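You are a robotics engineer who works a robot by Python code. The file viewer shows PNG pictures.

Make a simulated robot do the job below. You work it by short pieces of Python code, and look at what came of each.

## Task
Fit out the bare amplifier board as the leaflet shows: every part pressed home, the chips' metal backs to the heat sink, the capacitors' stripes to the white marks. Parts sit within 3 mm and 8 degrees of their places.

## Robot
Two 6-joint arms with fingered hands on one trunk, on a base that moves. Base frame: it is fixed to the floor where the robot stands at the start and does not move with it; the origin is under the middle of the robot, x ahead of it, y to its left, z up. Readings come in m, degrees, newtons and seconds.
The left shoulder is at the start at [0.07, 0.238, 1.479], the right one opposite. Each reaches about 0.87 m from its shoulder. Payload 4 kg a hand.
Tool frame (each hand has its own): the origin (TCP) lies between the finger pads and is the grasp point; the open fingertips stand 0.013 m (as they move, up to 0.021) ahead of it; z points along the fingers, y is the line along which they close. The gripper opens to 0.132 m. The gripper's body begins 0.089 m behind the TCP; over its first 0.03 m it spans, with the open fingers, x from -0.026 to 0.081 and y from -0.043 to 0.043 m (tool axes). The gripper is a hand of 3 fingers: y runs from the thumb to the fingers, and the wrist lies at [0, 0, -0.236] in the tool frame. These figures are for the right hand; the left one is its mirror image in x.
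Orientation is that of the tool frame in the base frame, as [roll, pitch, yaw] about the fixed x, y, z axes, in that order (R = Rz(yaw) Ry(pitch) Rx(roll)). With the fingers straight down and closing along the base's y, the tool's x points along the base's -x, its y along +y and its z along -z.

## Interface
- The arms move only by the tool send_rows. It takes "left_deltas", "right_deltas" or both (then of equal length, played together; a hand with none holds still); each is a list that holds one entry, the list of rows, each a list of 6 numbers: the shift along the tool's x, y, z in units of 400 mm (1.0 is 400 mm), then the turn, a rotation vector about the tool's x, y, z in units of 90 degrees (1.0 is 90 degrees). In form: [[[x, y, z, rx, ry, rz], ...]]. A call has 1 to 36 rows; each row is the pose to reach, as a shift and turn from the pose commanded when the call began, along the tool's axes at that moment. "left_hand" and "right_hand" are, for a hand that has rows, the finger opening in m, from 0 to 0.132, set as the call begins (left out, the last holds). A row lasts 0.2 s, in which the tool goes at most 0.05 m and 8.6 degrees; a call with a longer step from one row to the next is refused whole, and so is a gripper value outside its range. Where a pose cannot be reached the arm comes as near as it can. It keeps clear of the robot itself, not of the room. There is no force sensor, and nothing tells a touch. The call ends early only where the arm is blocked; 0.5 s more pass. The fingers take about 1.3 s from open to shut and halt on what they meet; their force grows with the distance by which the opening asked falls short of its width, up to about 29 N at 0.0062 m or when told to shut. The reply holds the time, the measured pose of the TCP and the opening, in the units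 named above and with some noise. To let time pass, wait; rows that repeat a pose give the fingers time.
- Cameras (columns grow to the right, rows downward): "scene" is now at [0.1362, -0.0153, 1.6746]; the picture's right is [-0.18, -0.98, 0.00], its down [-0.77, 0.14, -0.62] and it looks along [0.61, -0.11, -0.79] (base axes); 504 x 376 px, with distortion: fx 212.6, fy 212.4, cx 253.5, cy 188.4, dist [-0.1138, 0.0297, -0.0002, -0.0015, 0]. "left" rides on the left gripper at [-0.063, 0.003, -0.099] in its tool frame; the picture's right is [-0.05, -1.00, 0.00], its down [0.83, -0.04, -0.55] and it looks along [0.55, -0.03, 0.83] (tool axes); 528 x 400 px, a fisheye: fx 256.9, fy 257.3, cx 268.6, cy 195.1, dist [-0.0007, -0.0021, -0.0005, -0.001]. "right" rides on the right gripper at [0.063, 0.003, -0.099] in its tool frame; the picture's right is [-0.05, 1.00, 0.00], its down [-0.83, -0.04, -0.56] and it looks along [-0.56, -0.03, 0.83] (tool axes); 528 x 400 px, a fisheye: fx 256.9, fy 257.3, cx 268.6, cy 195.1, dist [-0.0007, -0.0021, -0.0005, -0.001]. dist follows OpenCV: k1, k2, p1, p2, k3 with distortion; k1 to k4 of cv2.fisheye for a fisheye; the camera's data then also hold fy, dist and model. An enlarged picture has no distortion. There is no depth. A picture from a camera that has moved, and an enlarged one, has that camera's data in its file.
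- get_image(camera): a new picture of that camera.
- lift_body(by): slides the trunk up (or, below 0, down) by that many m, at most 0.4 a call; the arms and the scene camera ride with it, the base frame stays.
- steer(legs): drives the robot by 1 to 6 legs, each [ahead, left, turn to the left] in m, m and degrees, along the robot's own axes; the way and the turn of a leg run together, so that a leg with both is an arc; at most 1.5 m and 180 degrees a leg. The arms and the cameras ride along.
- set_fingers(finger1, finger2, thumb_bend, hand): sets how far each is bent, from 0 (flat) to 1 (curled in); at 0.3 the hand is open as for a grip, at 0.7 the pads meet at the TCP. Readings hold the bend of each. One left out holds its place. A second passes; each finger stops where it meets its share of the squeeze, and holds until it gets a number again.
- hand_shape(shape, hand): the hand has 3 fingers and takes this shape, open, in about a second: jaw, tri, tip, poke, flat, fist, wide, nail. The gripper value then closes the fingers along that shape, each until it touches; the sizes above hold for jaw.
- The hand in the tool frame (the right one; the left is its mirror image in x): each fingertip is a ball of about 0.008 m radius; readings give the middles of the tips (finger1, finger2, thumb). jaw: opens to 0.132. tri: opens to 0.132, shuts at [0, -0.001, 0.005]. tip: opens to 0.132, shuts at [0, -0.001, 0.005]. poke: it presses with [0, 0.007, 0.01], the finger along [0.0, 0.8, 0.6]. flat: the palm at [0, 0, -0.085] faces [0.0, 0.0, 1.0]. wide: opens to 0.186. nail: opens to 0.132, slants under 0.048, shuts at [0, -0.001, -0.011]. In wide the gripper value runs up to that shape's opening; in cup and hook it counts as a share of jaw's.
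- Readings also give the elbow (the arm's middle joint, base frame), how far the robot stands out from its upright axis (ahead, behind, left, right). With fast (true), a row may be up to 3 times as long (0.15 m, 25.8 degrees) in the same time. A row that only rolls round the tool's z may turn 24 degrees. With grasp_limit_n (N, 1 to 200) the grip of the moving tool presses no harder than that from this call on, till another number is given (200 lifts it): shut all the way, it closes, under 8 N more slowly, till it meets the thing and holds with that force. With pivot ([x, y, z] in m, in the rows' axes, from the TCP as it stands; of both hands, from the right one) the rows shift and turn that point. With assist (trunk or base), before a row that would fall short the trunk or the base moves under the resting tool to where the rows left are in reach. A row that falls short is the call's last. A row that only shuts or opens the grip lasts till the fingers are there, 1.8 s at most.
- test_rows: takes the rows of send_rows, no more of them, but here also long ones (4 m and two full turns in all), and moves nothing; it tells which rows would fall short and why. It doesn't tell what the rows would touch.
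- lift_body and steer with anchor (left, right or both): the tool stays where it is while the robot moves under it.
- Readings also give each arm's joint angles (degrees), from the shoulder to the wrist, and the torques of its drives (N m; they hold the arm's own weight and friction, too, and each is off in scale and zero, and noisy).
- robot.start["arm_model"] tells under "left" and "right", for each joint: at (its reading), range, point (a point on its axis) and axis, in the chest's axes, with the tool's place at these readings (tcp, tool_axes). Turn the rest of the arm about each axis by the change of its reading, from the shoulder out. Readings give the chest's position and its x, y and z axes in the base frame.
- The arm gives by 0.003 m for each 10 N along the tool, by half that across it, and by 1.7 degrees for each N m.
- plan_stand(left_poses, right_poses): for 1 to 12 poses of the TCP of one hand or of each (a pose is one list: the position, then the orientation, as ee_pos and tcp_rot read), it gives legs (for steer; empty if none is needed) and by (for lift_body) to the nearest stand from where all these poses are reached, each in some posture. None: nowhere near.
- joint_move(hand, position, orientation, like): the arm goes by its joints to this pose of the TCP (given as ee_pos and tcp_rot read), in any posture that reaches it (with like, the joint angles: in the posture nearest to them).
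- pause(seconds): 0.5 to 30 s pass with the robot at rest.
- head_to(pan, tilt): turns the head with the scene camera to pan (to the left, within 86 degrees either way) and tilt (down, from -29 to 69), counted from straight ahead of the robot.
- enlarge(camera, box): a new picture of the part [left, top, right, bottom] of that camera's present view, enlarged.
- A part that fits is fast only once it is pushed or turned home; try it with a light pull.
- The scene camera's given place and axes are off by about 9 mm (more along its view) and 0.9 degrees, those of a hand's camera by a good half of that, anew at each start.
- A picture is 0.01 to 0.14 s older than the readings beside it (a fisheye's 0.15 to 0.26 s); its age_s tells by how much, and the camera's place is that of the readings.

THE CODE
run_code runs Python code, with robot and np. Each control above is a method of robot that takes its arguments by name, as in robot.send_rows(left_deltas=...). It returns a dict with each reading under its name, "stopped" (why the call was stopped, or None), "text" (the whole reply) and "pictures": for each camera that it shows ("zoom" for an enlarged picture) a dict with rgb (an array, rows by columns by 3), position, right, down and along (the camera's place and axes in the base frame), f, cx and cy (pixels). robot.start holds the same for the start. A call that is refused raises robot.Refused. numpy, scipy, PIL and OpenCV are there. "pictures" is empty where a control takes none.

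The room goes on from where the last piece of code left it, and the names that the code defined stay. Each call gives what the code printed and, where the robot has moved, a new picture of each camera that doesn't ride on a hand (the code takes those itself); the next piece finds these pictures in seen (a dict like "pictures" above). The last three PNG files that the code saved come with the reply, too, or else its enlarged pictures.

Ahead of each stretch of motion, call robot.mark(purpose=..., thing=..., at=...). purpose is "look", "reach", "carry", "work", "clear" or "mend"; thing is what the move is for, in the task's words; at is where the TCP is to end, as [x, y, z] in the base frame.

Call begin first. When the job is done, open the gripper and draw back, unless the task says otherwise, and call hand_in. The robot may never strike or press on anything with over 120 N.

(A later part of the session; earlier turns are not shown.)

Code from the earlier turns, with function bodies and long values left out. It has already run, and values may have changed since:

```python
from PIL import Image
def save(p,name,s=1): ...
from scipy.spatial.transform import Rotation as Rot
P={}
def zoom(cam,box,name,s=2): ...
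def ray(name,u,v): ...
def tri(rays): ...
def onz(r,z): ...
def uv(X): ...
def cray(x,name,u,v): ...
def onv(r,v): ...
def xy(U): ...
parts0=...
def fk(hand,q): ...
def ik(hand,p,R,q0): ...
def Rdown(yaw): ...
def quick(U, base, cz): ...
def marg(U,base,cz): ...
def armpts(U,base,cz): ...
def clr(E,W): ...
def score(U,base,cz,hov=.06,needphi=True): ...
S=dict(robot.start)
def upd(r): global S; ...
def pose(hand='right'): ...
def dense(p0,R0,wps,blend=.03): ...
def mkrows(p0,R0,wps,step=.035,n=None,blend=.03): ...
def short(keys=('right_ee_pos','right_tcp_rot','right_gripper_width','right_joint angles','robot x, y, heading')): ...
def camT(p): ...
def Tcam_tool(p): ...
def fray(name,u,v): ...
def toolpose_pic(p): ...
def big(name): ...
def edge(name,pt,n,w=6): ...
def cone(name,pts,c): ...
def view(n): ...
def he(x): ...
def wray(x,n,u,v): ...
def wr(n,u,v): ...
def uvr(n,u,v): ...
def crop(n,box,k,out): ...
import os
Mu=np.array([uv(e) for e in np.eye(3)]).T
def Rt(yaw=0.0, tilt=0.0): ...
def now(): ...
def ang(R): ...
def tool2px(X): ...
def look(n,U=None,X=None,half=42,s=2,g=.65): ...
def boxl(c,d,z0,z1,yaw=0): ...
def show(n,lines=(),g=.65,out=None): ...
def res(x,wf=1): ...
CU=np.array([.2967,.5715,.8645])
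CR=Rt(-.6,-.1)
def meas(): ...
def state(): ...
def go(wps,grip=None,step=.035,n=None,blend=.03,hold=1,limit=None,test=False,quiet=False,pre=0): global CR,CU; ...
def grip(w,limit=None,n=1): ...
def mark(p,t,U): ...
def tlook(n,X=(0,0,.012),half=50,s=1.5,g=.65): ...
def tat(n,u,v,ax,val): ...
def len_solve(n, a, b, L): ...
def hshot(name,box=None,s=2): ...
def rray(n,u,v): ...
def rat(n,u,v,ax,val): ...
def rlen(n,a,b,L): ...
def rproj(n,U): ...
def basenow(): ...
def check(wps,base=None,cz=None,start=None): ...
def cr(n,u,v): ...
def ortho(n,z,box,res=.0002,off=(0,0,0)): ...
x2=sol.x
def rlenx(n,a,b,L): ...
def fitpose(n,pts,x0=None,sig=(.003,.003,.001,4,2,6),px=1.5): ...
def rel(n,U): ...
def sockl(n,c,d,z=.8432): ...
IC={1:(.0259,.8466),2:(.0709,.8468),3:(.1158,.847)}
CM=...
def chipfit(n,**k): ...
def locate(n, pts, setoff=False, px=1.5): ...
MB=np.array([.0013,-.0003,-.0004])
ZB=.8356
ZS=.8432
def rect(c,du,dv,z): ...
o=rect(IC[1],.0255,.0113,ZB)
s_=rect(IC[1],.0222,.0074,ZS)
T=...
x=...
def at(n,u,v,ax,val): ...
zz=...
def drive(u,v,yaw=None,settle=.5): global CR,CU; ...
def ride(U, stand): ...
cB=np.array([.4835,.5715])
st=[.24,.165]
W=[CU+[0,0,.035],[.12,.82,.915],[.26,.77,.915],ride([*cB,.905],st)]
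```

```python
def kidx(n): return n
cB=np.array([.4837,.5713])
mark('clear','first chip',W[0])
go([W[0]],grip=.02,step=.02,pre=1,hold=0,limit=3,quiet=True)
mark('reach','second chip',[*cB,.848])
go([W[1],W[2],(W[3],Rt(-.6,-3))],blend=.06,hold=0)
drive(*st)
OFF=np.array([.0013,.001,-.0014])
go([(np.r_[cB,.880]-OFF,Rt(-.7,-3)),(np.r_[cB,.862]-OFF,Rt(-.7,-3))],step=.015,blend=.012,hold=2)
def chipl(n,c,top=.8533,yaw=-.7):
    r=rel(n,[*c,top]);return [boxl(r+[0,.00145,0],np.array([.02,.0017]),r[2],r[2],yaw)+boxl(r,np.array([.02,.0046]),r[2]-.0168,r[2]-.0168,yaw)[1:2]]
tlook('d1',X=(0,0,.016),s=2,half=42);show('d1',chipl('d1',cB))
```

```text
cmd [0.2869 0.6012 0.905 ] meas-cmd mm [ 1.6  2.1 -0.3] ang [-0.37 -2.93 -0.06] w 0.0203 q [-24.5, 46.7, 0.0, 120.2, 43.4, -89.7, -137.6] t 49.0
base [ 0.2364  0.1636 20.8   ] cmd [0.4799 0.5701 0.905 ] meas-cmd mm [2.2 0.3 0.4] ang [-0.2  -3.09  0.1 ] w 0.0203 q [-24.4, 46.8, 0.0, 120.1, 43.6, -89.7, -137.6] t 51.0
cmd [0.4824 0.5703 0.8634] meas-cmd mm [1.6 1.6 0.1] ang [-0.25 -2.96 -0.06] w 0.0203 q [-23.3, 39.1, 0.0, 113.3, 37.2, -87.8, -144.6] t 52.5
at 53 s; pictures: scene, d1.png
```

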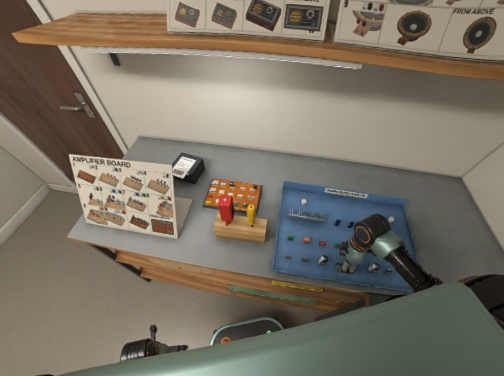

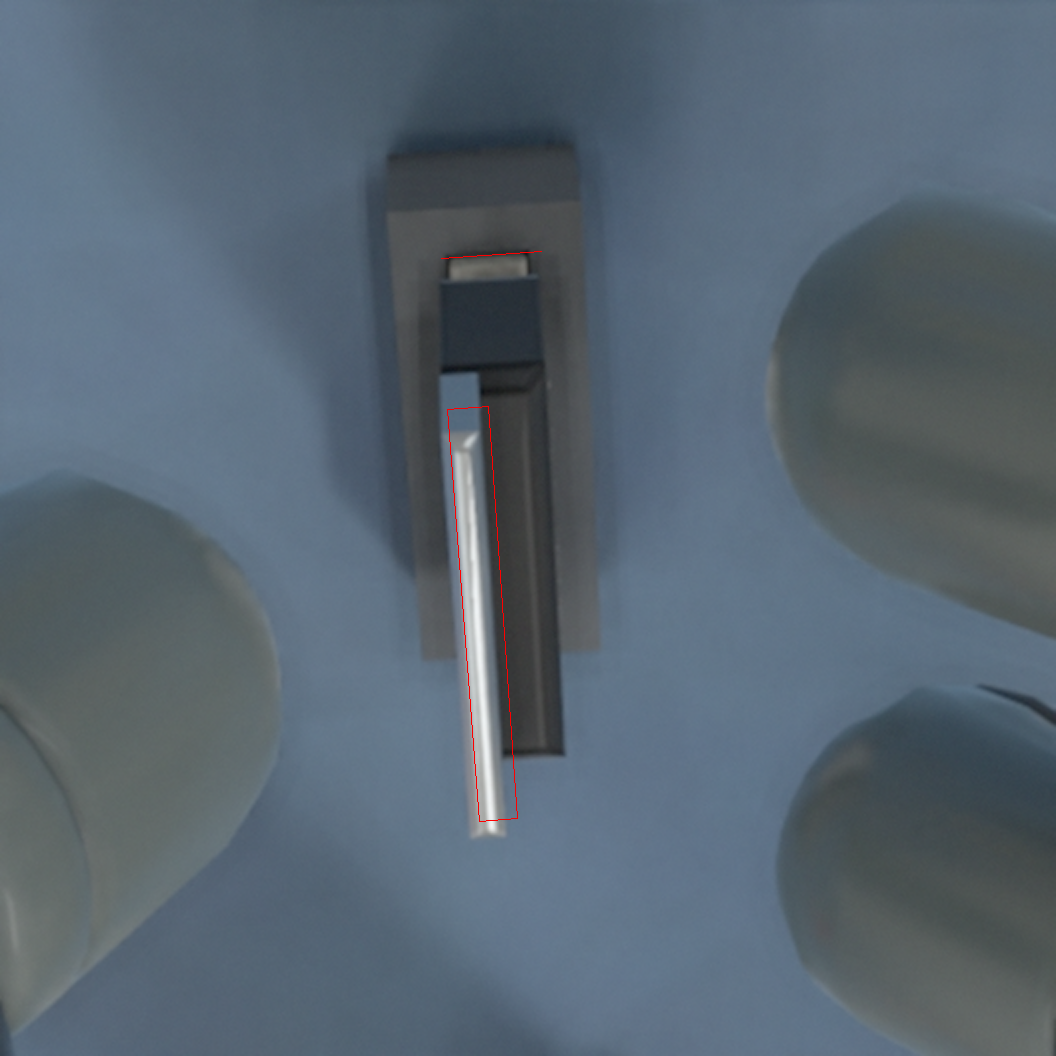

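```python
def usemeas(n):
    p=P[n];p['CR0']=p['CR'];p['CR']=Rot.from_matrix([toolpose_pic(p)[1],Rot.from_euler('xyz',p['S']['right_tcp_rot'],degrees=True).as_matrix()]).mean().as_matrix()
def rebase():
    # take the measured heading as the commanded one, so that long moves run true
    global CR
    m,R=meas();e=ang(R)[0]-ang(CR)[0];CR=Rot.from_euler('z',e,degrees=True).as_matrix()@CR
rebase();usemeas('d1')
x=chipfit('d1',tnb=(442,433),tnf=(481,431),tfb=(470,838),tff=(507,836),bnb=(440,375),btnf=(543,361),btff=(565,754),bbnb=(441,280),bbnf=(538,276))
m=meas()[0]+MB;print(m,m+x[:3])
dz=.8533-m[2];z=(x[2]+dz)/2;u=x[0]+(x[2]-z)*.5
d=np.array([u+.0003,x[1]-.0003,z-.0055]);print(d)
go([(CU+d*[1,1,.5],Rt(x[5],-3)),(CU+d,Rt(x[5],-3))],step=.006,blend=.004,hold=0)
tlook('d2',X=(0,0,.012),s=1,half=42)
grip(0,limit=4);tlook('d3',X=(0,0,.012),s=1,half=42)
def strip(names,out='a.png'):
    Image.fromarray(np.hstack([np.asarray(Image.open(n+'.png')) for n in names])).save(out)
    for n in names: os.remove(n+'.png')
strip(['d2','d3'])
```

```text
d1 pos mm [-1.64  0.47 -9.95] rot u,v,z [-0.56 -0.3  -0.69] rms 1.08
[0.4853 0.5716 0.8631] [0.4837 0.572  0.8532]
[-0.0014  0.0002 -0.0154]
cmd [0.481  0.5705 0.848 ] meas-cmd mm [0.7 0.1 0.2] ang [-0.71 -3.15 -0.05] w 0.0203 q [-22.5, 36.0, 0.0, 110.9, 34.6, -87.4, -146.5] t 54.3
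cmd [0.481  0.5705 0.848 ] meas-cmd mm [ 1.5  2.1 -0.7] ang [-0.75 -3.11 -0.09] w 0.0011 q [-22.5, 35.9, 0.0, 110.7, 34.6, -87.3, -146.6] t 55.8
tips [[0.0121, 0.0078, 0.0055], [-0.0117, 0.0079, 0.0051], [0.0003, -0.01, 0.0045]] [0.7, 0.7, 0.69]
at 56 s; pictures: scene, a.png
```

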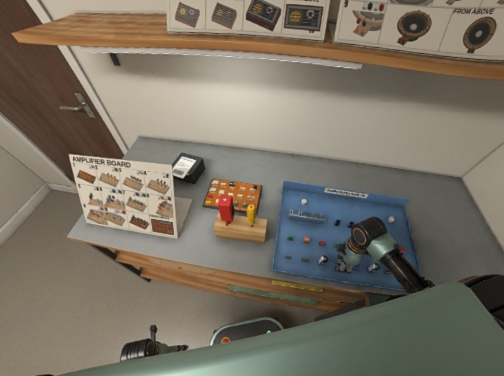

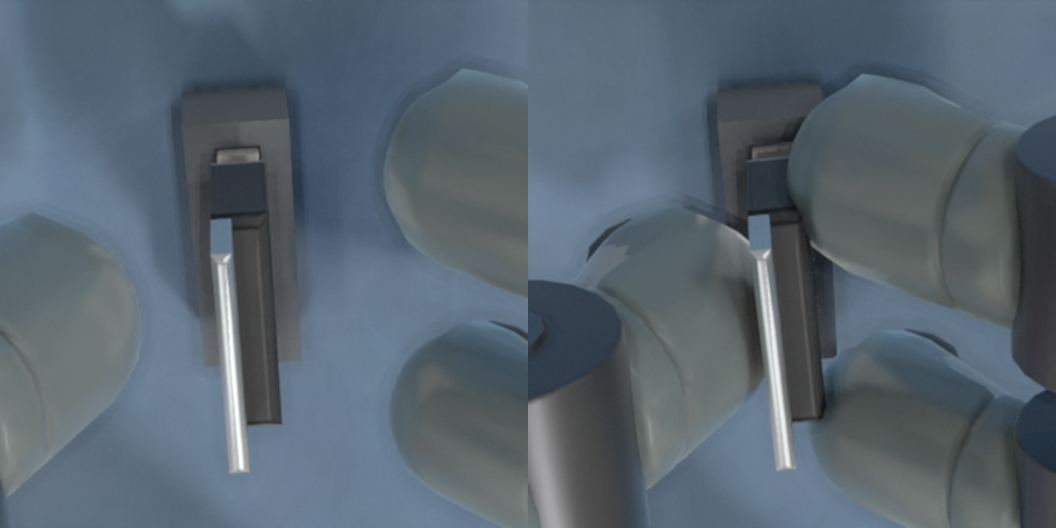

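```python
mark('carry','second chip',[*IC[2],.862])
go([CU+[0,0,.015],CU+[0,.005,.068]],step=.02,hold=0,blend=.01)
drive(.05,.195);rebase()
OFF=np.array([.0018,.0013,-.0013])
tgt=np.r_[IC[2],.878]-OFF+[-.0005,0,0]
W=[[.25,.775,.92],[.12,.835,.915],(tgt+[0,0,.015],Rt(-1.5,-3.5)),(tgt,Rt(-1.5,-3.5))];check(W)
go(W,blend=.05,hold=2)
tlook('d4',X=(0,0,.016),s=2,half=42);show('d4',[sockl('d4',IC[2],(.0222,.0074))])
```

```text
cmd [0.481  0.5755 0.916 ] meas-cmd mm [ 1.4 -1.  -0.5] ang [-0.78 -3.13 -0.05] w 0.0 q [-23.8, 49.2, 0.0, 120.8, 46.0, -89.9, -135.7] t 57.3
base [ 0.0526  0.1969 21.1   ] cmd [0.2951 0.61   0.916 ] meas-cmd mm [-2.  -0.9  0.3] ang [-0.65 -3.01 -0.04] w 0.0 q [-23.7, 49.2, 0.0, 120.7, 46.0, -90.0, -135.8] t 59.4
q1,q2,q4,q6,ez,phi min [-26.25   1.18  51.04  81.98   1.11  17.34] max [ 37.28  51.19 122.24  97.95   1.2   42.02] forearm clr 0.059 hand clr 0.057
cmd [0.0686 0.8455 0.8793] meas-cmd mm [-0.  -0.6 -2.9] ang [-1.58 -3.64 -0.42] w 0.0 q [40.8, 1.3, 0.0, 45.0, 1.9, -89.3, -158.6] t 62.4
at 62 s; pictures: scene, d4.png
```

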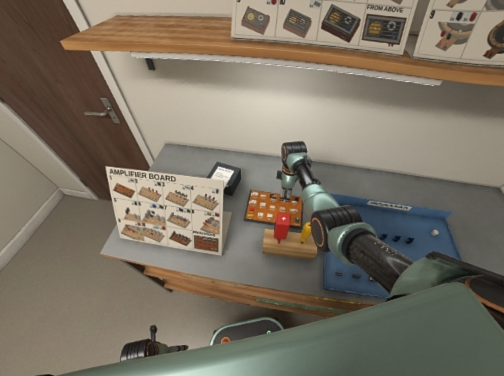

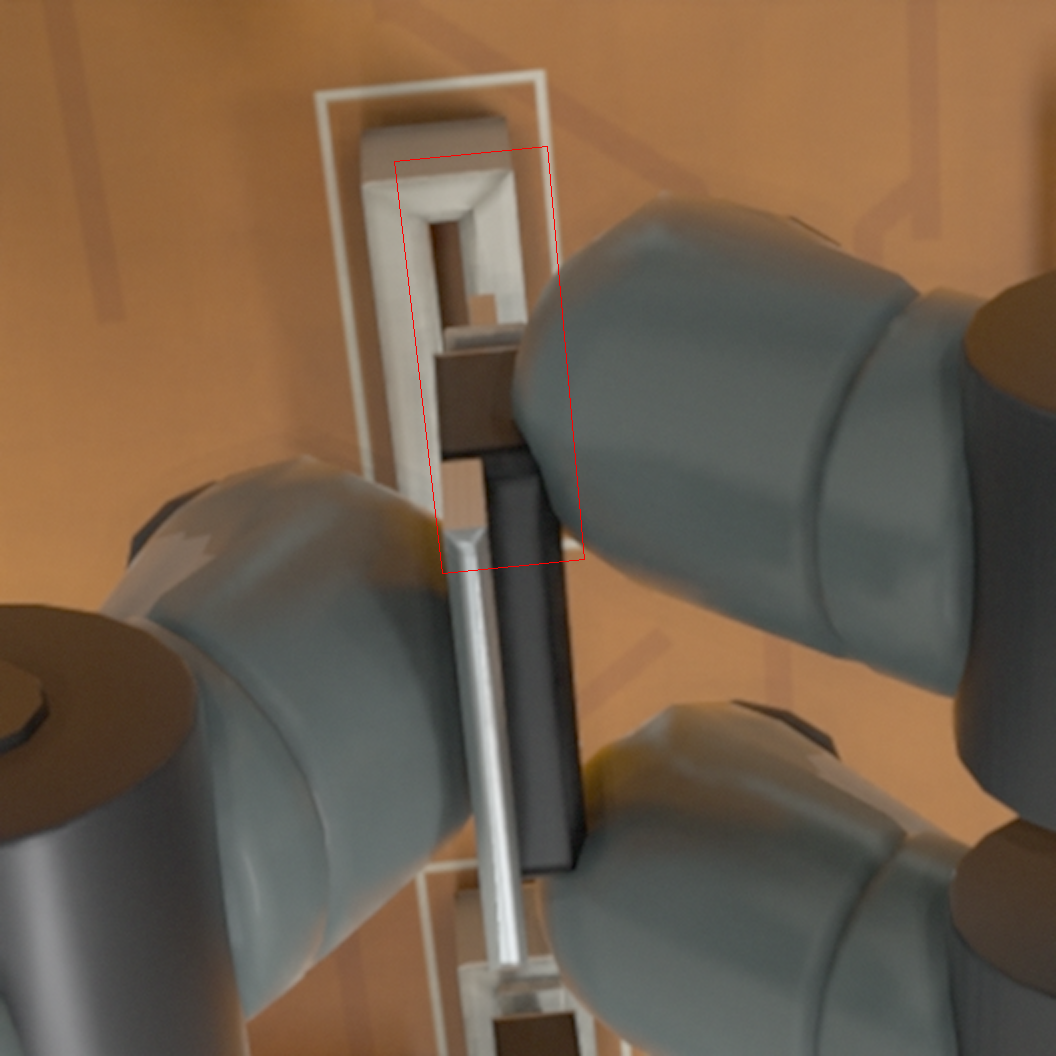

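```python
def R2(c,so,st,z=ZS): return rect(c,*so,ZB),rect(c,*st,z)
ICO,ICS=(.0252,.0113),(.0222,.0076)
o,s_=R2(IC[2],ICO,ICS);o1,s1=R2(IC[1],ICO,ICS)
T=locate('d4',[(o['nb'],(318,94)),(o['nf'],(543,73)),(s_['nb'],(362,184)),(s_['nf'],(513,168)),(o1['nb'],(419,870)),(s1['nb'],(459,966))])
CM['blade']=(.0082,0,-.0273)
x=chipfit('d4',tnb=(446,531),tnf=(486,528),tfb=(490,968),tff=(527,966),bnb=(441,461),bbnb=(435,353),blade=(482,295))
def aim(n,x,ref,goal,yaw=.25,lock=(1,1,1)):
    # commanded TCP place and turn that put the part's point ref (model frame) at goal, upright
    p=P[n];Rp=Rot.from_rotvec(np.radians(x[3:]));D=Rot.from_rotvec((Rot.from_euler('z',yaw,degrees=True)*Rp.inv()).as_rotvec()*np.array(lock))
    off=p['T']-p['CU'];U=np.array(goal)-D.apply(x[:3]+Rp.apply(ref))-off
    return U,Mu.T@D.as_matrix()@Mu@CR
U,Rn=aim('d4',x,(0,0,-.027),[*IC[2],ZS-.005]);print(U,ang(Rn),U-CU)
```

```text
d4 TCP in board frame [0.07   0.8453 0.8756] minus reading [ 0.2  0.6 -0.4] minus cmd [ 1.4 -0.2 -3.7] rms 3.8
d4 pos mm [0.9  0.12 4.42] rot u,v,z [-0.03 -0.55 -0.62] rms 1.4249999999999998
[0.0685 0.8469 0.8645] [-0.6177 -3.4809  0.4827] [-0.0001  0.0014 -0.0148]
at 62 s; pictures: none, as the robot has not moved
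```

```python
o1,s1=R2(IC[1],ICO,ICS)
def chipfit(n,pv=2,**k): return fitpose(n,[(CM[a],b) for a,b in k.items()],[0,0,.005,0,0,0],(.01,.01,.01,10,pv,10))
T=locate('c12',[(o1['nb'],(253,138)),(o1['nf'],(436,112)),(o1['ff'],(483,489)),(s1['nb'],(294,209)),(s1['nf'],(416,192)),(s1['ff'],(459,527))])
x=chipfit('c12',tnb=(336,441),tnf=(365,438),tfb=(389,767),tff=(414,764),bnb=(330,385),bbnb=(323,296),btff=(462,684));print(x[:3]+T)
T=locate('c13',[(o1['nb'],(272,150)),(o1['nf'],(459,123)),(o1['ff'],(506,505)),(s1['nb'],(314,223))])
x=chipfit('c13',10,tnb=(381,402),tnf=(414,396),tfb=(443,754),tff=(474,748),bnb=(367,354),bbnb=(350,286),btnf=(455,332));print(x[:3]+T)
```

```text
c12 TCP in board frame [0.0232 0.8472 0.8606] minus reading [ 0.6  0.6 -0. ] minus cmd [0.8 2.2 0.1] rms 3.1
c12 pos mm [ 1.04 -0.26  7.4 ] rot u,v,z [-0.9  -1.76  0.34] rms 1.71
[0.0243 0.8469 0.868 ]
c13 TCP in board frame [0.0231 0.8485 0.8576] minus reading [ 0.7  0.3 -1. ] minus cmd [0.2 3.5 3.1] rms 2.8
c13 pos mm [ 3.78 -3.12  9.82] rot u,v,z [2.85 3.31 1.53] rms 0.885
[0.0269 0.8453 0.8674]
at 62 s; pictures: none, as the robot has not moved
```

```python
U,Rn=aim('d4',chipfit('d4',tnb=(446,531),tnf=(486,528),tfb=(490,968),tff=(527,966),bnb=(441,461),bbnb=(435,353),blade=(482,295)),(0,0,-.027),[*IC[2],.8645-.027],lock=(1,0,1));print(U)
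GIVE=np.array([.36,-.25,-1.])
go([(U+[0,0,.008],Rn),U+[0,0,.003]],step=.004,blend=.003,hold=0);tlook('d5',X=(0,0,.016),s=1,half=42)
mark('work','second chip',U)
go([U,U+GIVE*.006],n=4,limit=9,hold=1);tlook('d6',X=(0,0,.016),s=1,half=42);print(S['right_joint torques'],S['right_fingertips']);strip(['d5','d6'])
```

```text
d4 pos mm [0.9  0.12 4.42] rot u,v,z [-0.03 -0.55 -0.62] rms 1.4249999999999998
[0.0683 0.8469 0.8638]
cmd [0.0683 0.8469 0.8668] meas-cmd mm [-1.3 -0.  -0.1] ang [-0.71 -3.46 -0.04] w 0.0 q [41.6, 1.4, 0.0, 41.6, 2.2, -86.5, -159.6] t 64.3
cmd [0.0705 0.8454 0.8578] meas-cmd mm [-1.4  0.5  2.5] ang [-0.69 -3.36  0.05] w 0.0002 q [41.7, 1.5, 0.0, 40.2, 2.3, -85.0, -159.7] t 65.5
[8.27, 1.41, 0.3, 3.03, 0.02, 0.04, -0.01] [[0.0124, 0.0079, 0.0052], [-0.0122, 0.0067, 0.0051], [0.0001, -0.0081, 0.0031]]
at 65 s; pictures: scene, a.png
```

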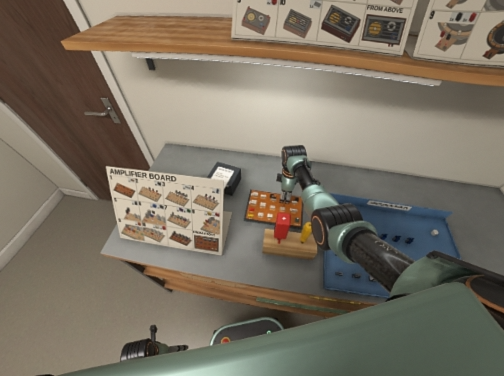

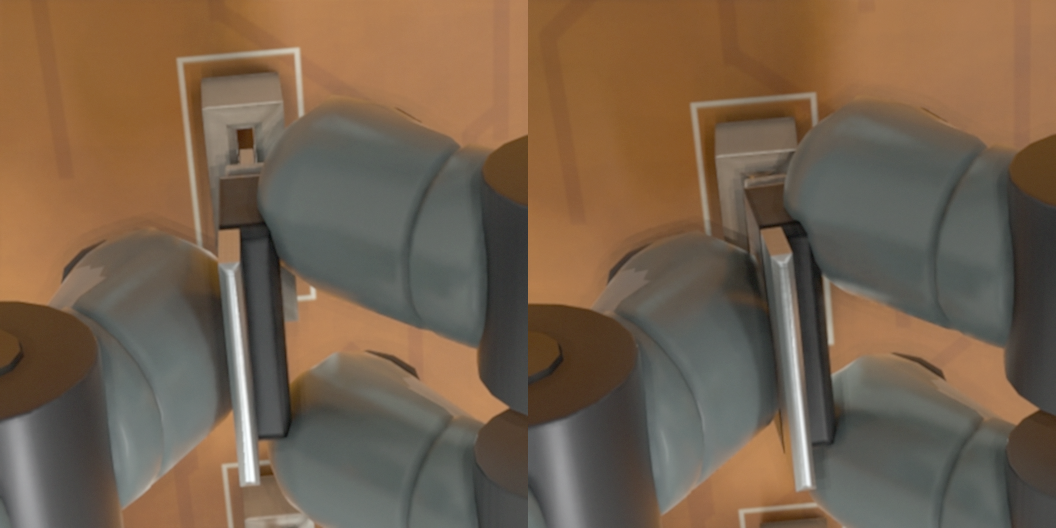

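```python
go([U+[.0005,0,-.0005],U+[.0005,0,.006]],n=5,limit=3,hold=1);tlook('d7',X=(0,0,.016),s=2,half=42);print(S['right_joint torques'],S['right_fingertips'])
```

```text
cmd [0.0688 0.8469 0.8698] meas-cmd mm [-0.3 -0.6 -2. ] ang [-0.74 -3.58  0.01] w 0.0 q [40.9, 1.4, 0.0, 43.1, 2.2, -87.4, -159.5] t 66.8
[13.08, 0.65, 0.28, 5.62, 0.08, -0.29, 0.02] [[0.0124, 0.0079, 0.0052], [-0.0122, 0.0067, 0.0051], [0.0001, -0.0099, 0.0046]]
at 67 s; pictures: scene, d7.png
```

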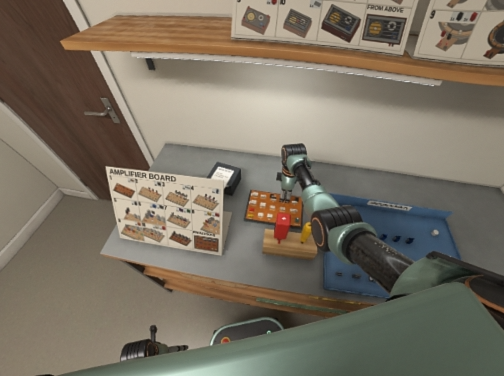

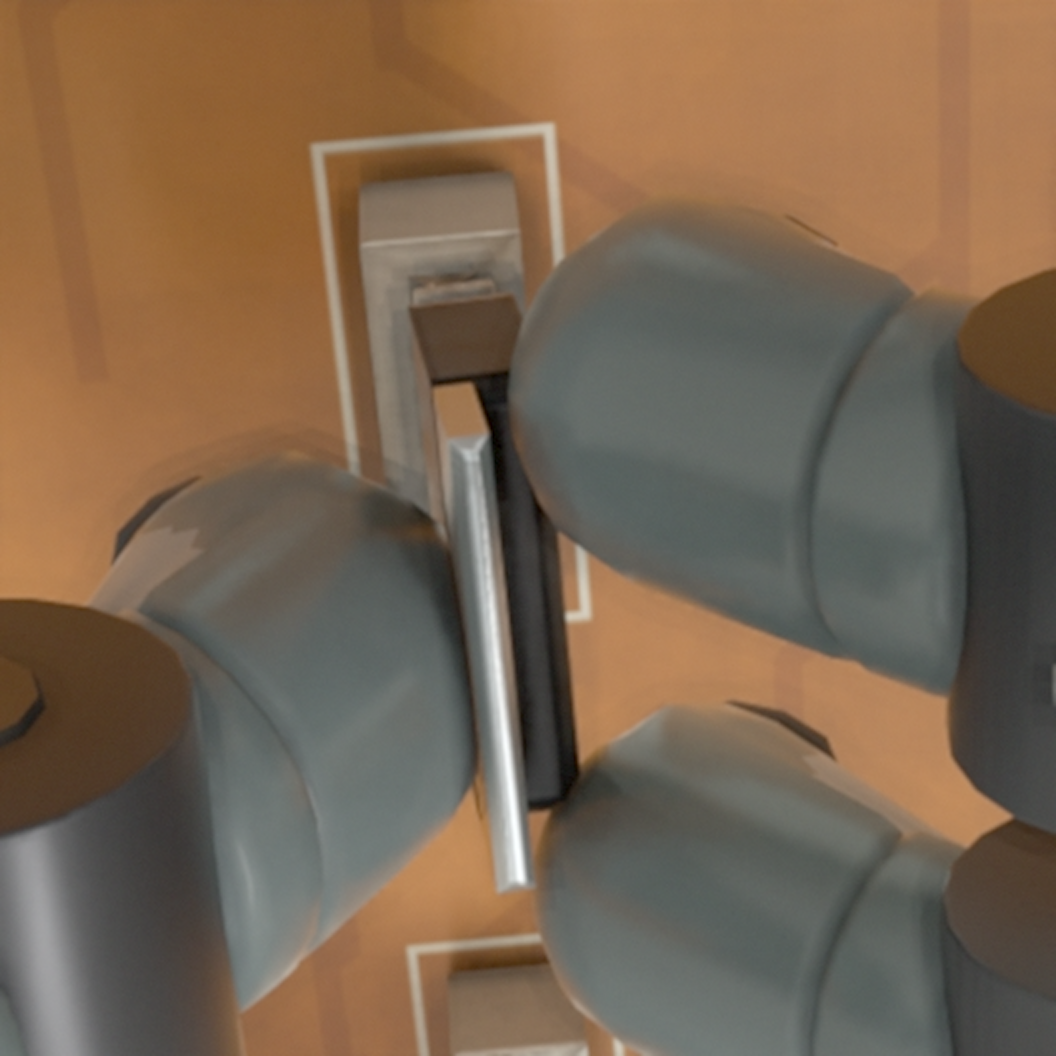

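```python
mark('clear','second chip',CU+[0,0,.016])
go([CU+[0,0,.016]],grip=.02,n=3,pre=1,hold=1);tlook('d8',X=(0,0,.035),s=2,half=36)
```

```text
cmd [0.0688 0.8469 0.8858] meas-cmd mm [-0.2 -0.8 -0.4] ang [-0.71 -3.46 -0.  ] w 0.0202 q [40.2, 1.5, 0.0, 47.5, 2.3, -91.0, -159.5] t 68.8
at 69 s; pictures: scene, d8.png
```

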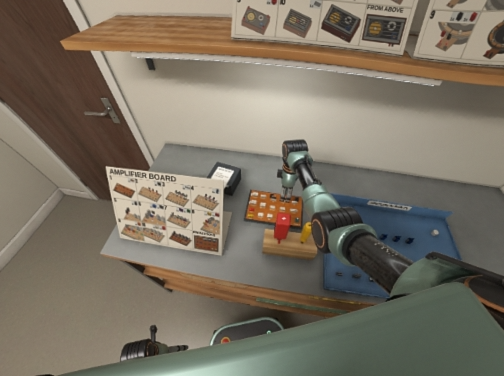

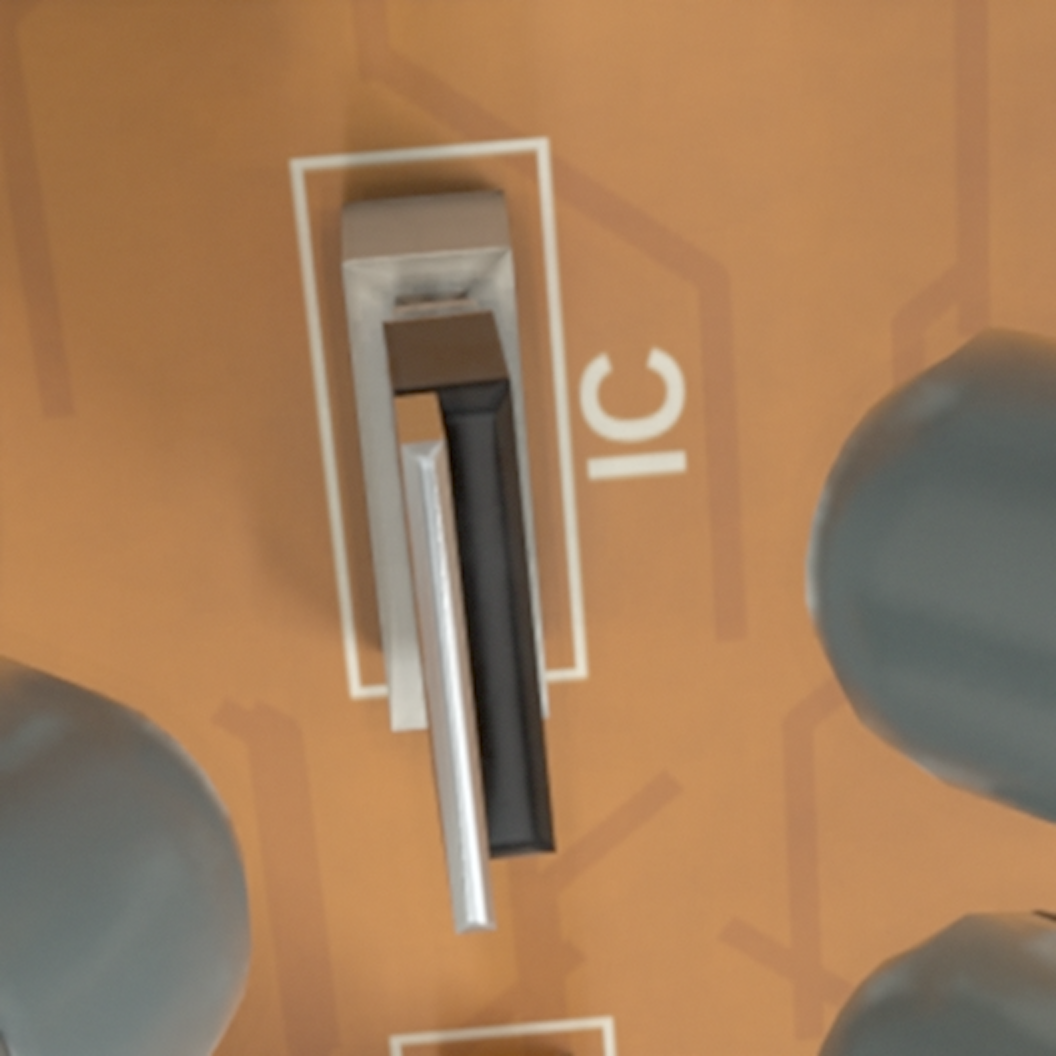

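```python
def loc4(n,c,so,st,z=ZS,extra=(),**k):
    o,s_=R2(c,so,st,z);return locate(n,[((o if a[0]=='o' else s_)[a[1:]],b) for a,b in k.items()]+list(extra))
T=loc4('d8',IC[2],ICO,ICS,onb=(294,162),onf=(545,141),off=(584,675),ofb=(354,695),snb=(343,262),snf=(513,247),sfb=(391,731),sff=(549,717))
x=chipfit('d8',10,tnb=(402,445),tnf=(445,441),tfb=(456,933),tff=(495,930),bnb=(395,396),btnf=(509,379),btff=(555,851),bbnb=(384,323),bbnf=(492,312));print(x[:3]+T)
```

```text
d8 TCP in board frame [0.0699 0.8456 0.8818] minus reading [-0.  -0.2 -3.3] minus cmd [ 1.  -1.3 -4. ] rms 4.4
d8 pos mm [  2.57   0.29 -15.46] rot u,v,z [2.04 4.47 0.84] rms 1.215
[0.0724 0.8459 0.8663]
at 69 s; pictures: none, as the robot has not moved
```

```python
def thumb(w,R=None):
    R=CR if R is None else R
    return Mu@R@np.array([0,-(.0085+w/2),.0042])-[0,0,.0084]
def press(top,w,over=.011,R=None,up=.005,name='p1',give=None,via=(),n=6,back=True):
    U=np.array(top)-thumb(w,R)-OFF;R=CR if R is None else R;g=GIVE if give is None else np.array(give)
    go(list(via)+[(U+[0,0,up],R),U+[0,0,.001]],step=.01,blend=.005,hold=0,quiet=True)
    go([U+g*over],n=n,hold=1);print(S['right_joint torques']);tlook(name,X=(0,-.0085-w/2,.02),s=1,half=42);return U
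OFF=np.array([.0011,-.0008,-.003])
mark('work','second chip',[.070,.829,.872])
U=press([.0705,.8478,.8648],.02,over=.011,up=.006)
go([U+[0,0,.003],U+[.001,.008,.008]],step=.008,blend=.003,hold=1);tlook('d9',X=(0,-.008,.035),s=2,half=36)
```

```text
cmd [0.0732 0.8276 0.8705] meas-cmd mm [-4.5  2.2  8.5] ang [-0.55 -2.59  0.34] w 0.0202 q [35.5, 1.1, 0.0, 54.1, 2.1, -91.9, -159.2] t 71.9
[4.13, 2.85, 0.25, 1.06, -0.9, -0.91, 0.05]
cmd [0.0702 0.8384 0.8895] meas-cmd mm [-0.5 -2.4 -1.1] ang [-0.65 -3.61 -0.12] w 0.0196 q [37.6, 1.3, 0.0, 52.5, 2.2, -93.5, -159.2] t 73.8
at 74 s; pictures: scene, p1.png, d9.png
```

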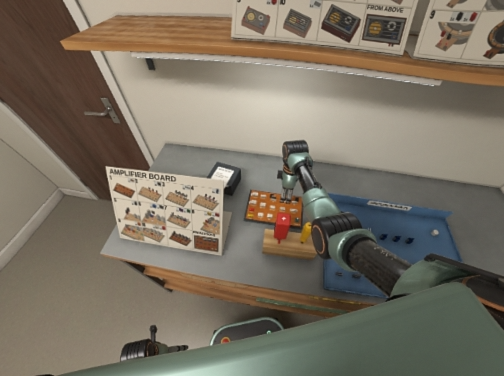

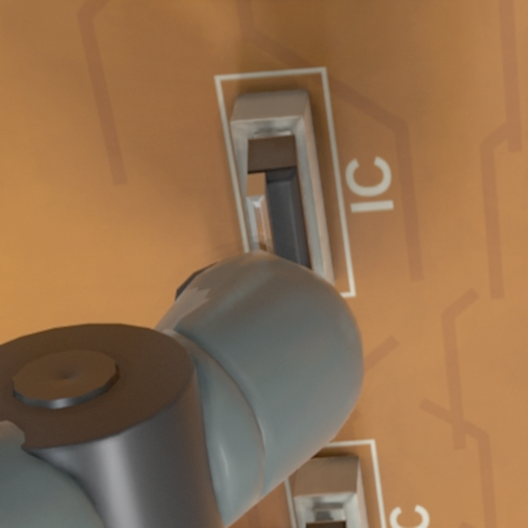

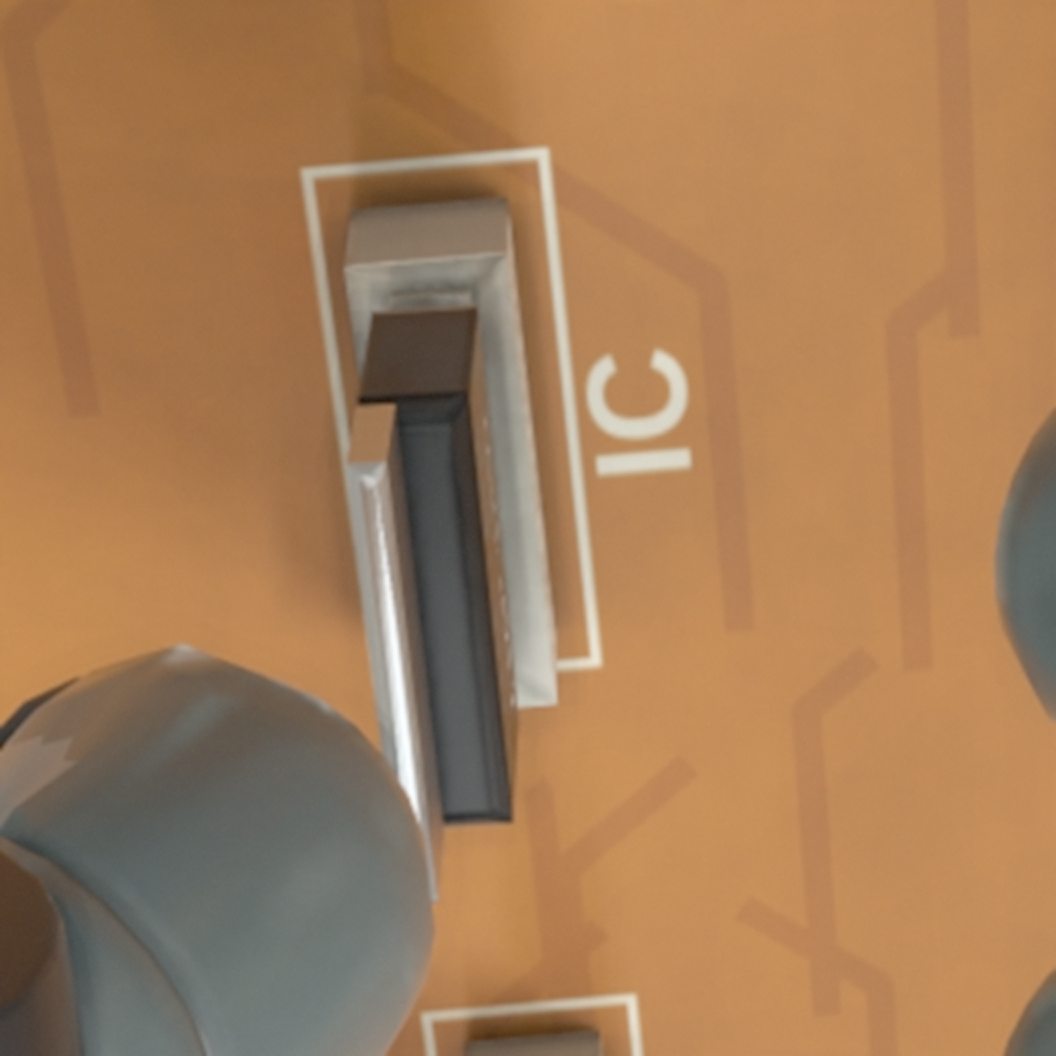

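```python
T=loc4('d9',IC[2],ICO,ICS,onb=(305,172),onf=(546,151),off=(598,663),snb=(346,266),snf=(513,252),sff=(557,703))
x=chipfit('d9',10,tnb=(350,463),tnf=(391,460),tff=(438,898),bnb=(356,405),btnf=(468,392),btff=(512,821),bbnb=(374,315),bbnf=(476,307));print(x[:3]+T)
```

```text
d9 TCP in board frame [0.0714 0.8372 0.8876] minus reading [ 0.4  1.5 -0.4] minus cmd [ 1.2 -1.2 -1.9] rms 4.0
d9 pos mm [ -1.14  10.44 -25.13] rot u,v,z [-1.49 -0.28 -0.83] rms 1.17
[0.0703 0.8477 0.8625]
at 74 s; pictures: none, as the robot has not moved
```

```python
for z in(.146,.2):print([at(*a,'z',z).round(3) for a in[('r_low',365,515),('r_low',245,260),('r_low',150,5),('s_low',1010,510),('s_low',1150,735)]])
print([at(*a,'z',.5).round(3) for a in[('r_low',330,520),('r_low',190,260),('s_low',1060,425)]])
def standok(b):
    a=np.radians(b[2]);f=np.array([-np.sin(a),np.cos(a)]);l=np.array([-np.cos(a),-np.sin(a)])
    c=np.array([b[:2]+f*i*.24+l*j*.2 for i in(1,-1) for j in(1,-1)]);return c[:,0].max()<.56 and c[:,1].max()<.497
def best_stand(U,frm,yaws=(None,),hov=.06,want=3,nshow=4,needphi=True,cz=None):
    out=[];cz=S['chest position'][2] if cz is None else cz
    for y in yaws:
        yy=basenow()[2] if y is None else y
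        for u in np.arange(-.2,.36,.015):
            for v in np.arange(0.,.24,.015):
                b=np.array([u,v,yy])
                if not standok(b):continue
                s=score(U,b,cz,hov,needphi);out.append((np.linalg.norm(b[:2]-frm[:2])+.004*abs(yy-frm[2])+.05*max(0,want-s),round(s,1),b))
    out.sort(key=lambda t:t[0])
    for o_ in out[:nshow]:print(round(o_[0],3),o_[1],o_[2],quick(U,o_[2],cz).round(1))
    return out[0][2]
best_stand([.6685,.5685,.848],basenow(),(None,15,10));best_stand([*IC[3],.862],np.array([.28,.05,21]),hov=.04,want=4)
```

```text
[array([0.629, 0.435, 0.146]), array([ 0.645, -0.153,  0.146]), array([ 0.612, -0.444,  0.146]), array([0.617, 0.43 , 0.146]), array([0.615, 0.065, 0.146])]
[array([0.613, 0.427, 0.2  ]), array([ 0.628, -0.13 ,  0.2  ]), array([ 0.597, -0.404,  0.2  ]), array([0.598, 0.42 , 0.2  ]), array([0.595, 0.067, 0.2  ])]
[array([0.599, 0.367, 0.5  ]), array([ 0.609, -0.022,  0.5  ]), array([0.615, 0.427, 0.5  ])]
0.299 2.8 [ 0.295  0.165 10.   ] [-17.6  43.4 100.5  76.2   1.2  13.7]
0.302 3.0 [ 0.31  0.18 10.  ] [-20.1  42.4 104.1  76.6   1.2  16.2]
0.304 4.7 [ 0.31   0.165 10.   ] [-16.7  40.7 101.7  78.2   1.1  14.3]
0.311 2.9 [ 0.31  0.15 10.  ] [-13.4  39.   99.1  79.6   1.1  12.5]
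0.209 5.7 [ 0.13   0.195 21.1  ] [42.8 -1.5 38.2 75.7  1.2 22.5]
0.22 7.5 [ 0.115  0.195 21.1  ] [40.8 -0.2 41.7 77.3  1.2 21.3]
0.222 4.5 [ 0.1   0.18 21.1 ] [44.   1.7 36.  74.7  1.2 19.6]
0.232 9.1 [ 0.1    0.195 21.1  ] [39.1  1.2 44.7 78.5  1.2 20.1]
at 74 s; pictures: none, as the robot has not moved
```

```python
def ride(U,stand,R):
    b=basenow();dy=0. if len(stand)<3 or stand[2] is None else b[2]-stand[2];Z=Rot.from_euler('z',dy,degrees=True).as_matrix()
    return (Z@(np.array(U)-[stand[0],stand[1],0])+[b[0],b[1],0],Z@R)
def hover(U,R,name,up=.018,half=42,X=(0,0,.016),s=2):
    global OFF
    rebase();OFF=meas()[0]+MB-CU;U=np.array(U)-OFF
    go([(U+[0,0,up],R),U],step=.015,blend=.012,hold=2);tlook(name,X=X,s=s,half=half);usemeas(name)
cC=np.array([.6685,.5684]);st=[.31,.165,10]
w=ride([*cC,.91],st,Rt(-.7,-3));W=[[.09,.84,.912],[.26,.77,.92],w];print(w[0]);check(W)
mark('reach','third chip',[*cC,.848])
go(W,blend=.06,hold=0)
drive(*st)
hover([*cC,.862],Rt(-.7,-3),'e1');show('e1',chipl('e1',cC))
```

```text
[0.3267 0.6618 0.91  ]
q1,q2,q4,q6,ez,phi min [-19.61   1.11  56.35  80.47   1.11  17.6 ] max [ 35.17  53.   111.36  97.89   1.2   34.08] forearm clr 0.059 hand clr 0.056
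cmd [0.3267 0.6618 0.91  ] meas-cmd mm [-2.3  0.1  1.7] ang [10.53 -3.13 -0.37] w 0.0196 q [-16.1, 50.1, 0.0, 110.0, 48.7, -90.0, -154.5] t 77.2
base [ 0.3018  0.1604 10.1   ] cmd [0.6596 0.5644 0.91  ] meas-cmd mm [1.1 3.9 1.8] ang [-0.45 -3.17 -0.14] w 0.0196 q [-16.1, 50.1, 0.0, 109.9, 48.8, -90.0, -154.5] t 79.7
cmd [0.6661 0.5648 0.8606] meas-cmd mm [2.6 2.6 0.1] ang [-0.47 -3.21 -0.07] w 0.0196 q [-15.0, 42.5, 0.0, 101.8, 41.9, -86.8, -161.8] t 81.3
at 81 s; pictures: scene, e1.png
```

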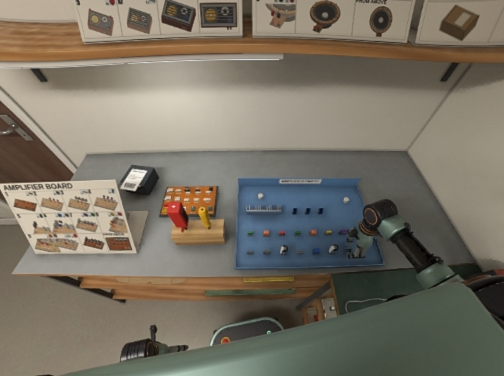

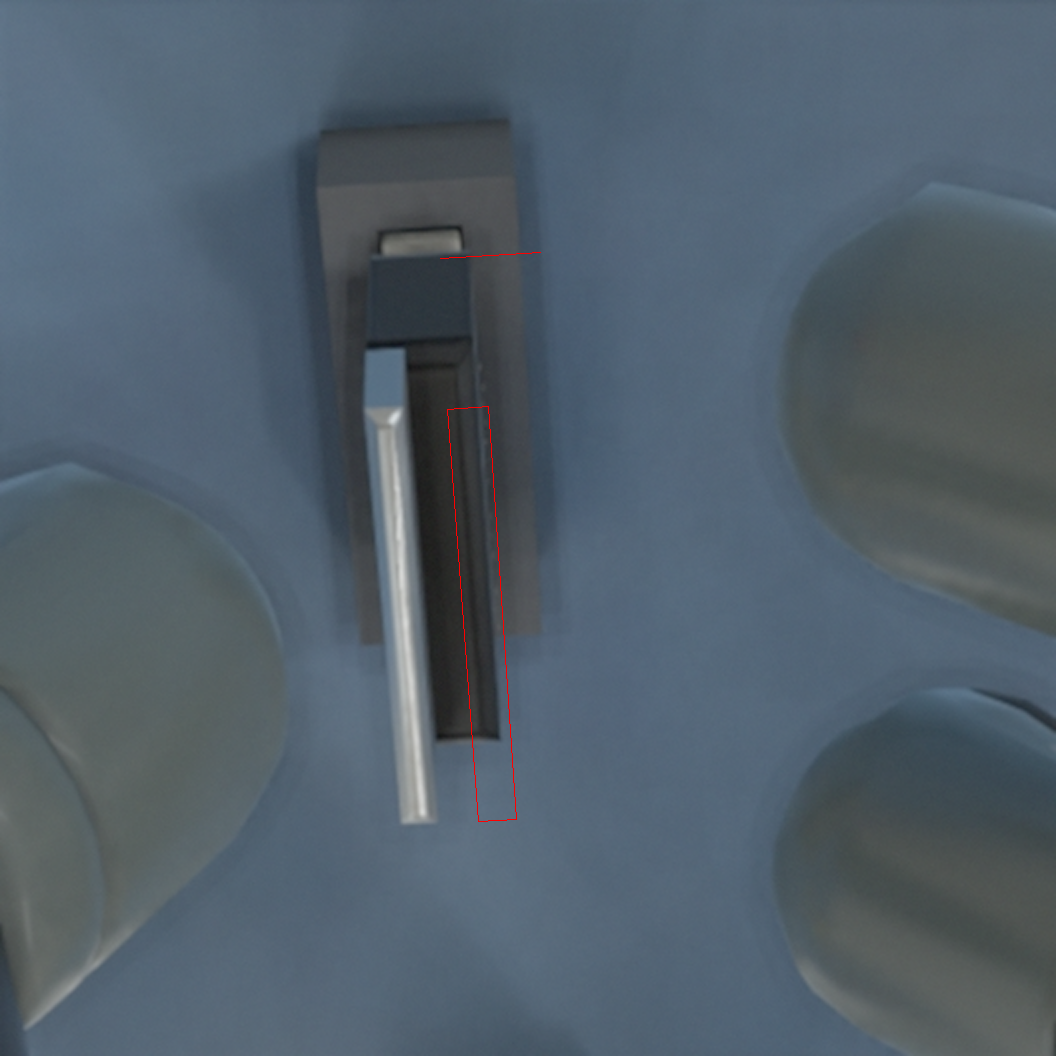

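```python
hshot('e1w',[60,0,330,270]);os.remove('e1w.png')
x=chipfit('e1',tnb=(364,409),tnf=(406,407),tfb=(401,825),tff=(437,823),bnb=(366,350),btnf=(473,338),btff=(500,740),bbnb=(371,257),bbnf=(468,253))
def pickd(x,ztop,hold_top,ux=-.0003,vy=.0003,wz=.5):
    m=meas()[0]+MB;dz=ztop-m[2];z=x[2]*(1-wz)+dz*wz;u=x[0]+(x[2]-z)*(.062-x[0])/(.11-x[2]);d=np.array([u-ux,x[1]-vy,z-hold_top]);print('part at',m+x[:3],'move',d);return d
d=pickd(x,.8533,.0055,ux=0.,vy=.0005)
go([(CU+d*[1,1,.4],Rt(x[5],-3)),(CU+d,Rt(x[5],-3))],step=.006,blend=.004,hold=0)
tlook('d2',X=(0,0,.012),s=1,half=42)
grip(0,limit=4);tlook('d3',X=(0,0,.012),s=1,half=42);strip(['d2','d3'])
```

```text
e1 pos mm [ 0.53  3.44 -8.07] rot u,v,z [-0.57 -0.07 -0.89] rms 1.0050000000000001
part at [0.6705 0.5705 0.8522] move [ 0.0002  0.0029 -0.013 ]
cmd [0.6663 0.5677 0.8475] meas-cmd mm [ 1.6  2.7 -0. ] ang [-0.88 -3.16 -0.02] w 0.0196 q [-13.6, 39.9, 0.0, 99.0, 39.7, -86.5, -163.4] t 82.6
cmd [0.6663 0.5677 0.8475] meas-cmd mm [1.6 2.8 0.1] ang [-0.87 -3.16 -0.02] w 0.0002 q [-13.6, 39.9, 0.0, 99.0, 39.7, -86.5, -163.4] t 83.9
tips [[0.012, 0.01, 0.0053], [-0.0125, 0.0077, 0.0062], [-0.0001, -0.0071, 0.0037]] [0.69, 0.7, 0.7]
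at 84 s; pictures: scene, a.png
```

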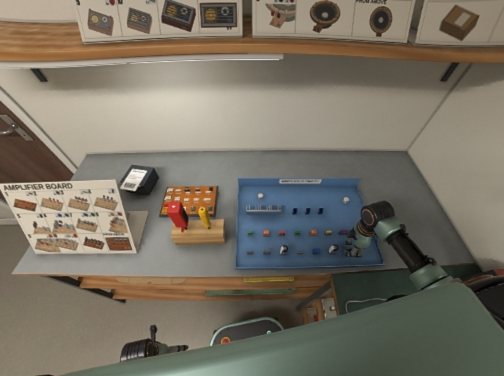

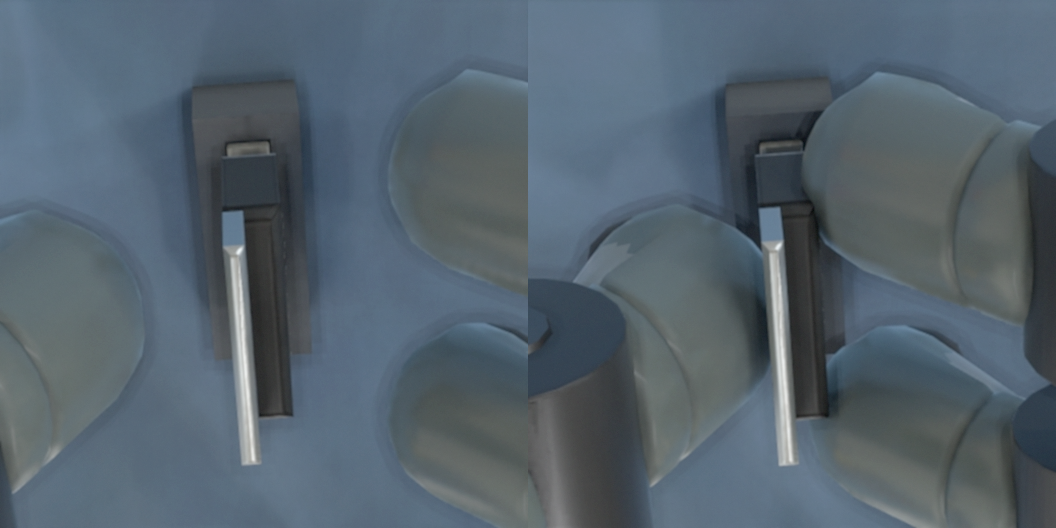

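```python
mark('carry','third chip',[*IC[3],.862])
go([CU+[0,0,.015],CU+[-.005,.005,.068]],step=.02,hold=0,blend=.01)
drive(.045,.195,20.5)
def toboard(U,R,name,via=([.25,.785,.92],),up=.015,X=(0,0,.016),half=42,s=2,bias=(0,0,-.002)):
    global OFF
    rebase();OFF=meas()[0]+MB-CU+np.array(bias);t=np.array(U)-OFF
    W=list(via)+[(t+[0,0,up],R),(t,R)];check(W);go(W,blend=.05,hold=2);tlook(name,X=X,s=s,half=half)
toboard([IC[3][0]-.0005,IC[3][1],.877],Rt(-.3,-3.3),'e4',via=([.24,.79,.92],[.15,.84,.912]));show('e4',[sockl('e4',IC[3],ICS)])
```

```text
cmd [0.6613 0.5727 0.9155] meas-cmd mm [1.8 3.4 1.1] ang [-0.94 -3.15 -0.06] w 0.0 q [-14.2, 50.2, 0.0, 108.9, 49.3, -91.1, -154.8] t 85.5
base [ 0.0468  0.1904 21.1   ] cmd [0.321  0.6638 0.9155] meas-cmd mm [-3.7  6.6  1.8] ang [10.26 -3.25 -0.45] w 0.0 q [-14.2, 50.1, 0.0, 108.8, 49.3, -91.1, -154.9] t 87.9
q1,q2,q4,q6,ez,phi min [-17.78   6.99  56.72  81.74   1.12  15.5 ] max [ 33.28  52.86 110.53  96.66   1.2   33.35] forearm clr 0.068 hand clr 0.062
cmd [0.1177 0.8407 0.8776] meas-cmd mm [ 86.5 -27.9  40.3] ang [ 9.31 -2.96 -0.15] w 0.0 q [23.1, 18.8, 0.0, 77.2, 18.0, -103.8, -172.3] t 89.7
at 90 s; pictures: scene, e4.png
```

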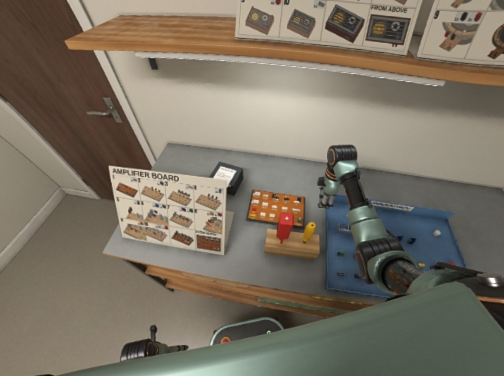

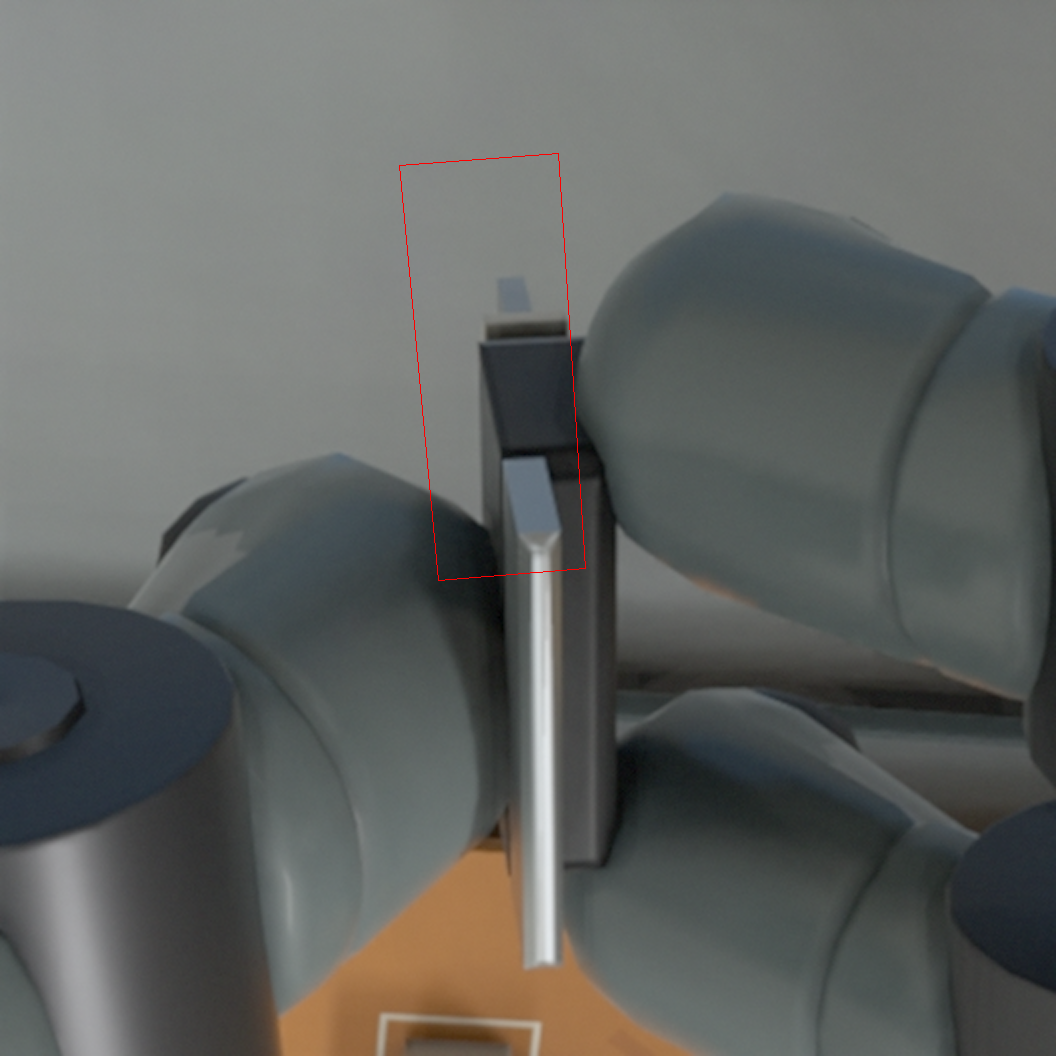

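```python
print([l for l in S['text'].split('\n') if not l.startswith(('left','right_','chest','head','trunk','stands','robot','clock'))])
def resync():
    global CU,CR
    CU,CR=meas()
resync();usemeas('e4')
x=chipfit('e4',tnb=(520,537),tnf=(561,535),tfb=(526,969),tff=(562,966),bnb=(502,459),btnf=(600,450),btff=(607,864),bbnb=(479,344),bbnf=(582,339),blade=(511,278))
D=(Rot.from_euler('z',.25,degrees=True)*Rot.from_rotvec(np.radians(x[3:]*[1,0,1])).inv());Rn=Mu.T@D.as_matrix()@Mu@CR;b=D.apply(x[:3]+Rot.from_rotvec(np.radians(x[3:]*[1,0,1])).apply([0,0,-.027]));print(ang(Rn),b)
```

```text
['right hand out of reach, approached as far as the arm can: row 7 (row 7: joint 6 at its end (1 is at the shoulder); short by 0.033 m and 1.0 degrees)', "right joints allow a turn about the tool's z of: [340.0, 0.0]"]
e4 pos mm [ 0.97 -1.78  4.52] rot u,v,z [ 3.83 -2.07  6.72] rms 4.125
[ 2.8383 -6.7771  0.3241] [ 0.0008 -0.0016 -0.0224]
at 90 s; pictures: none, as the robot has not moved
```

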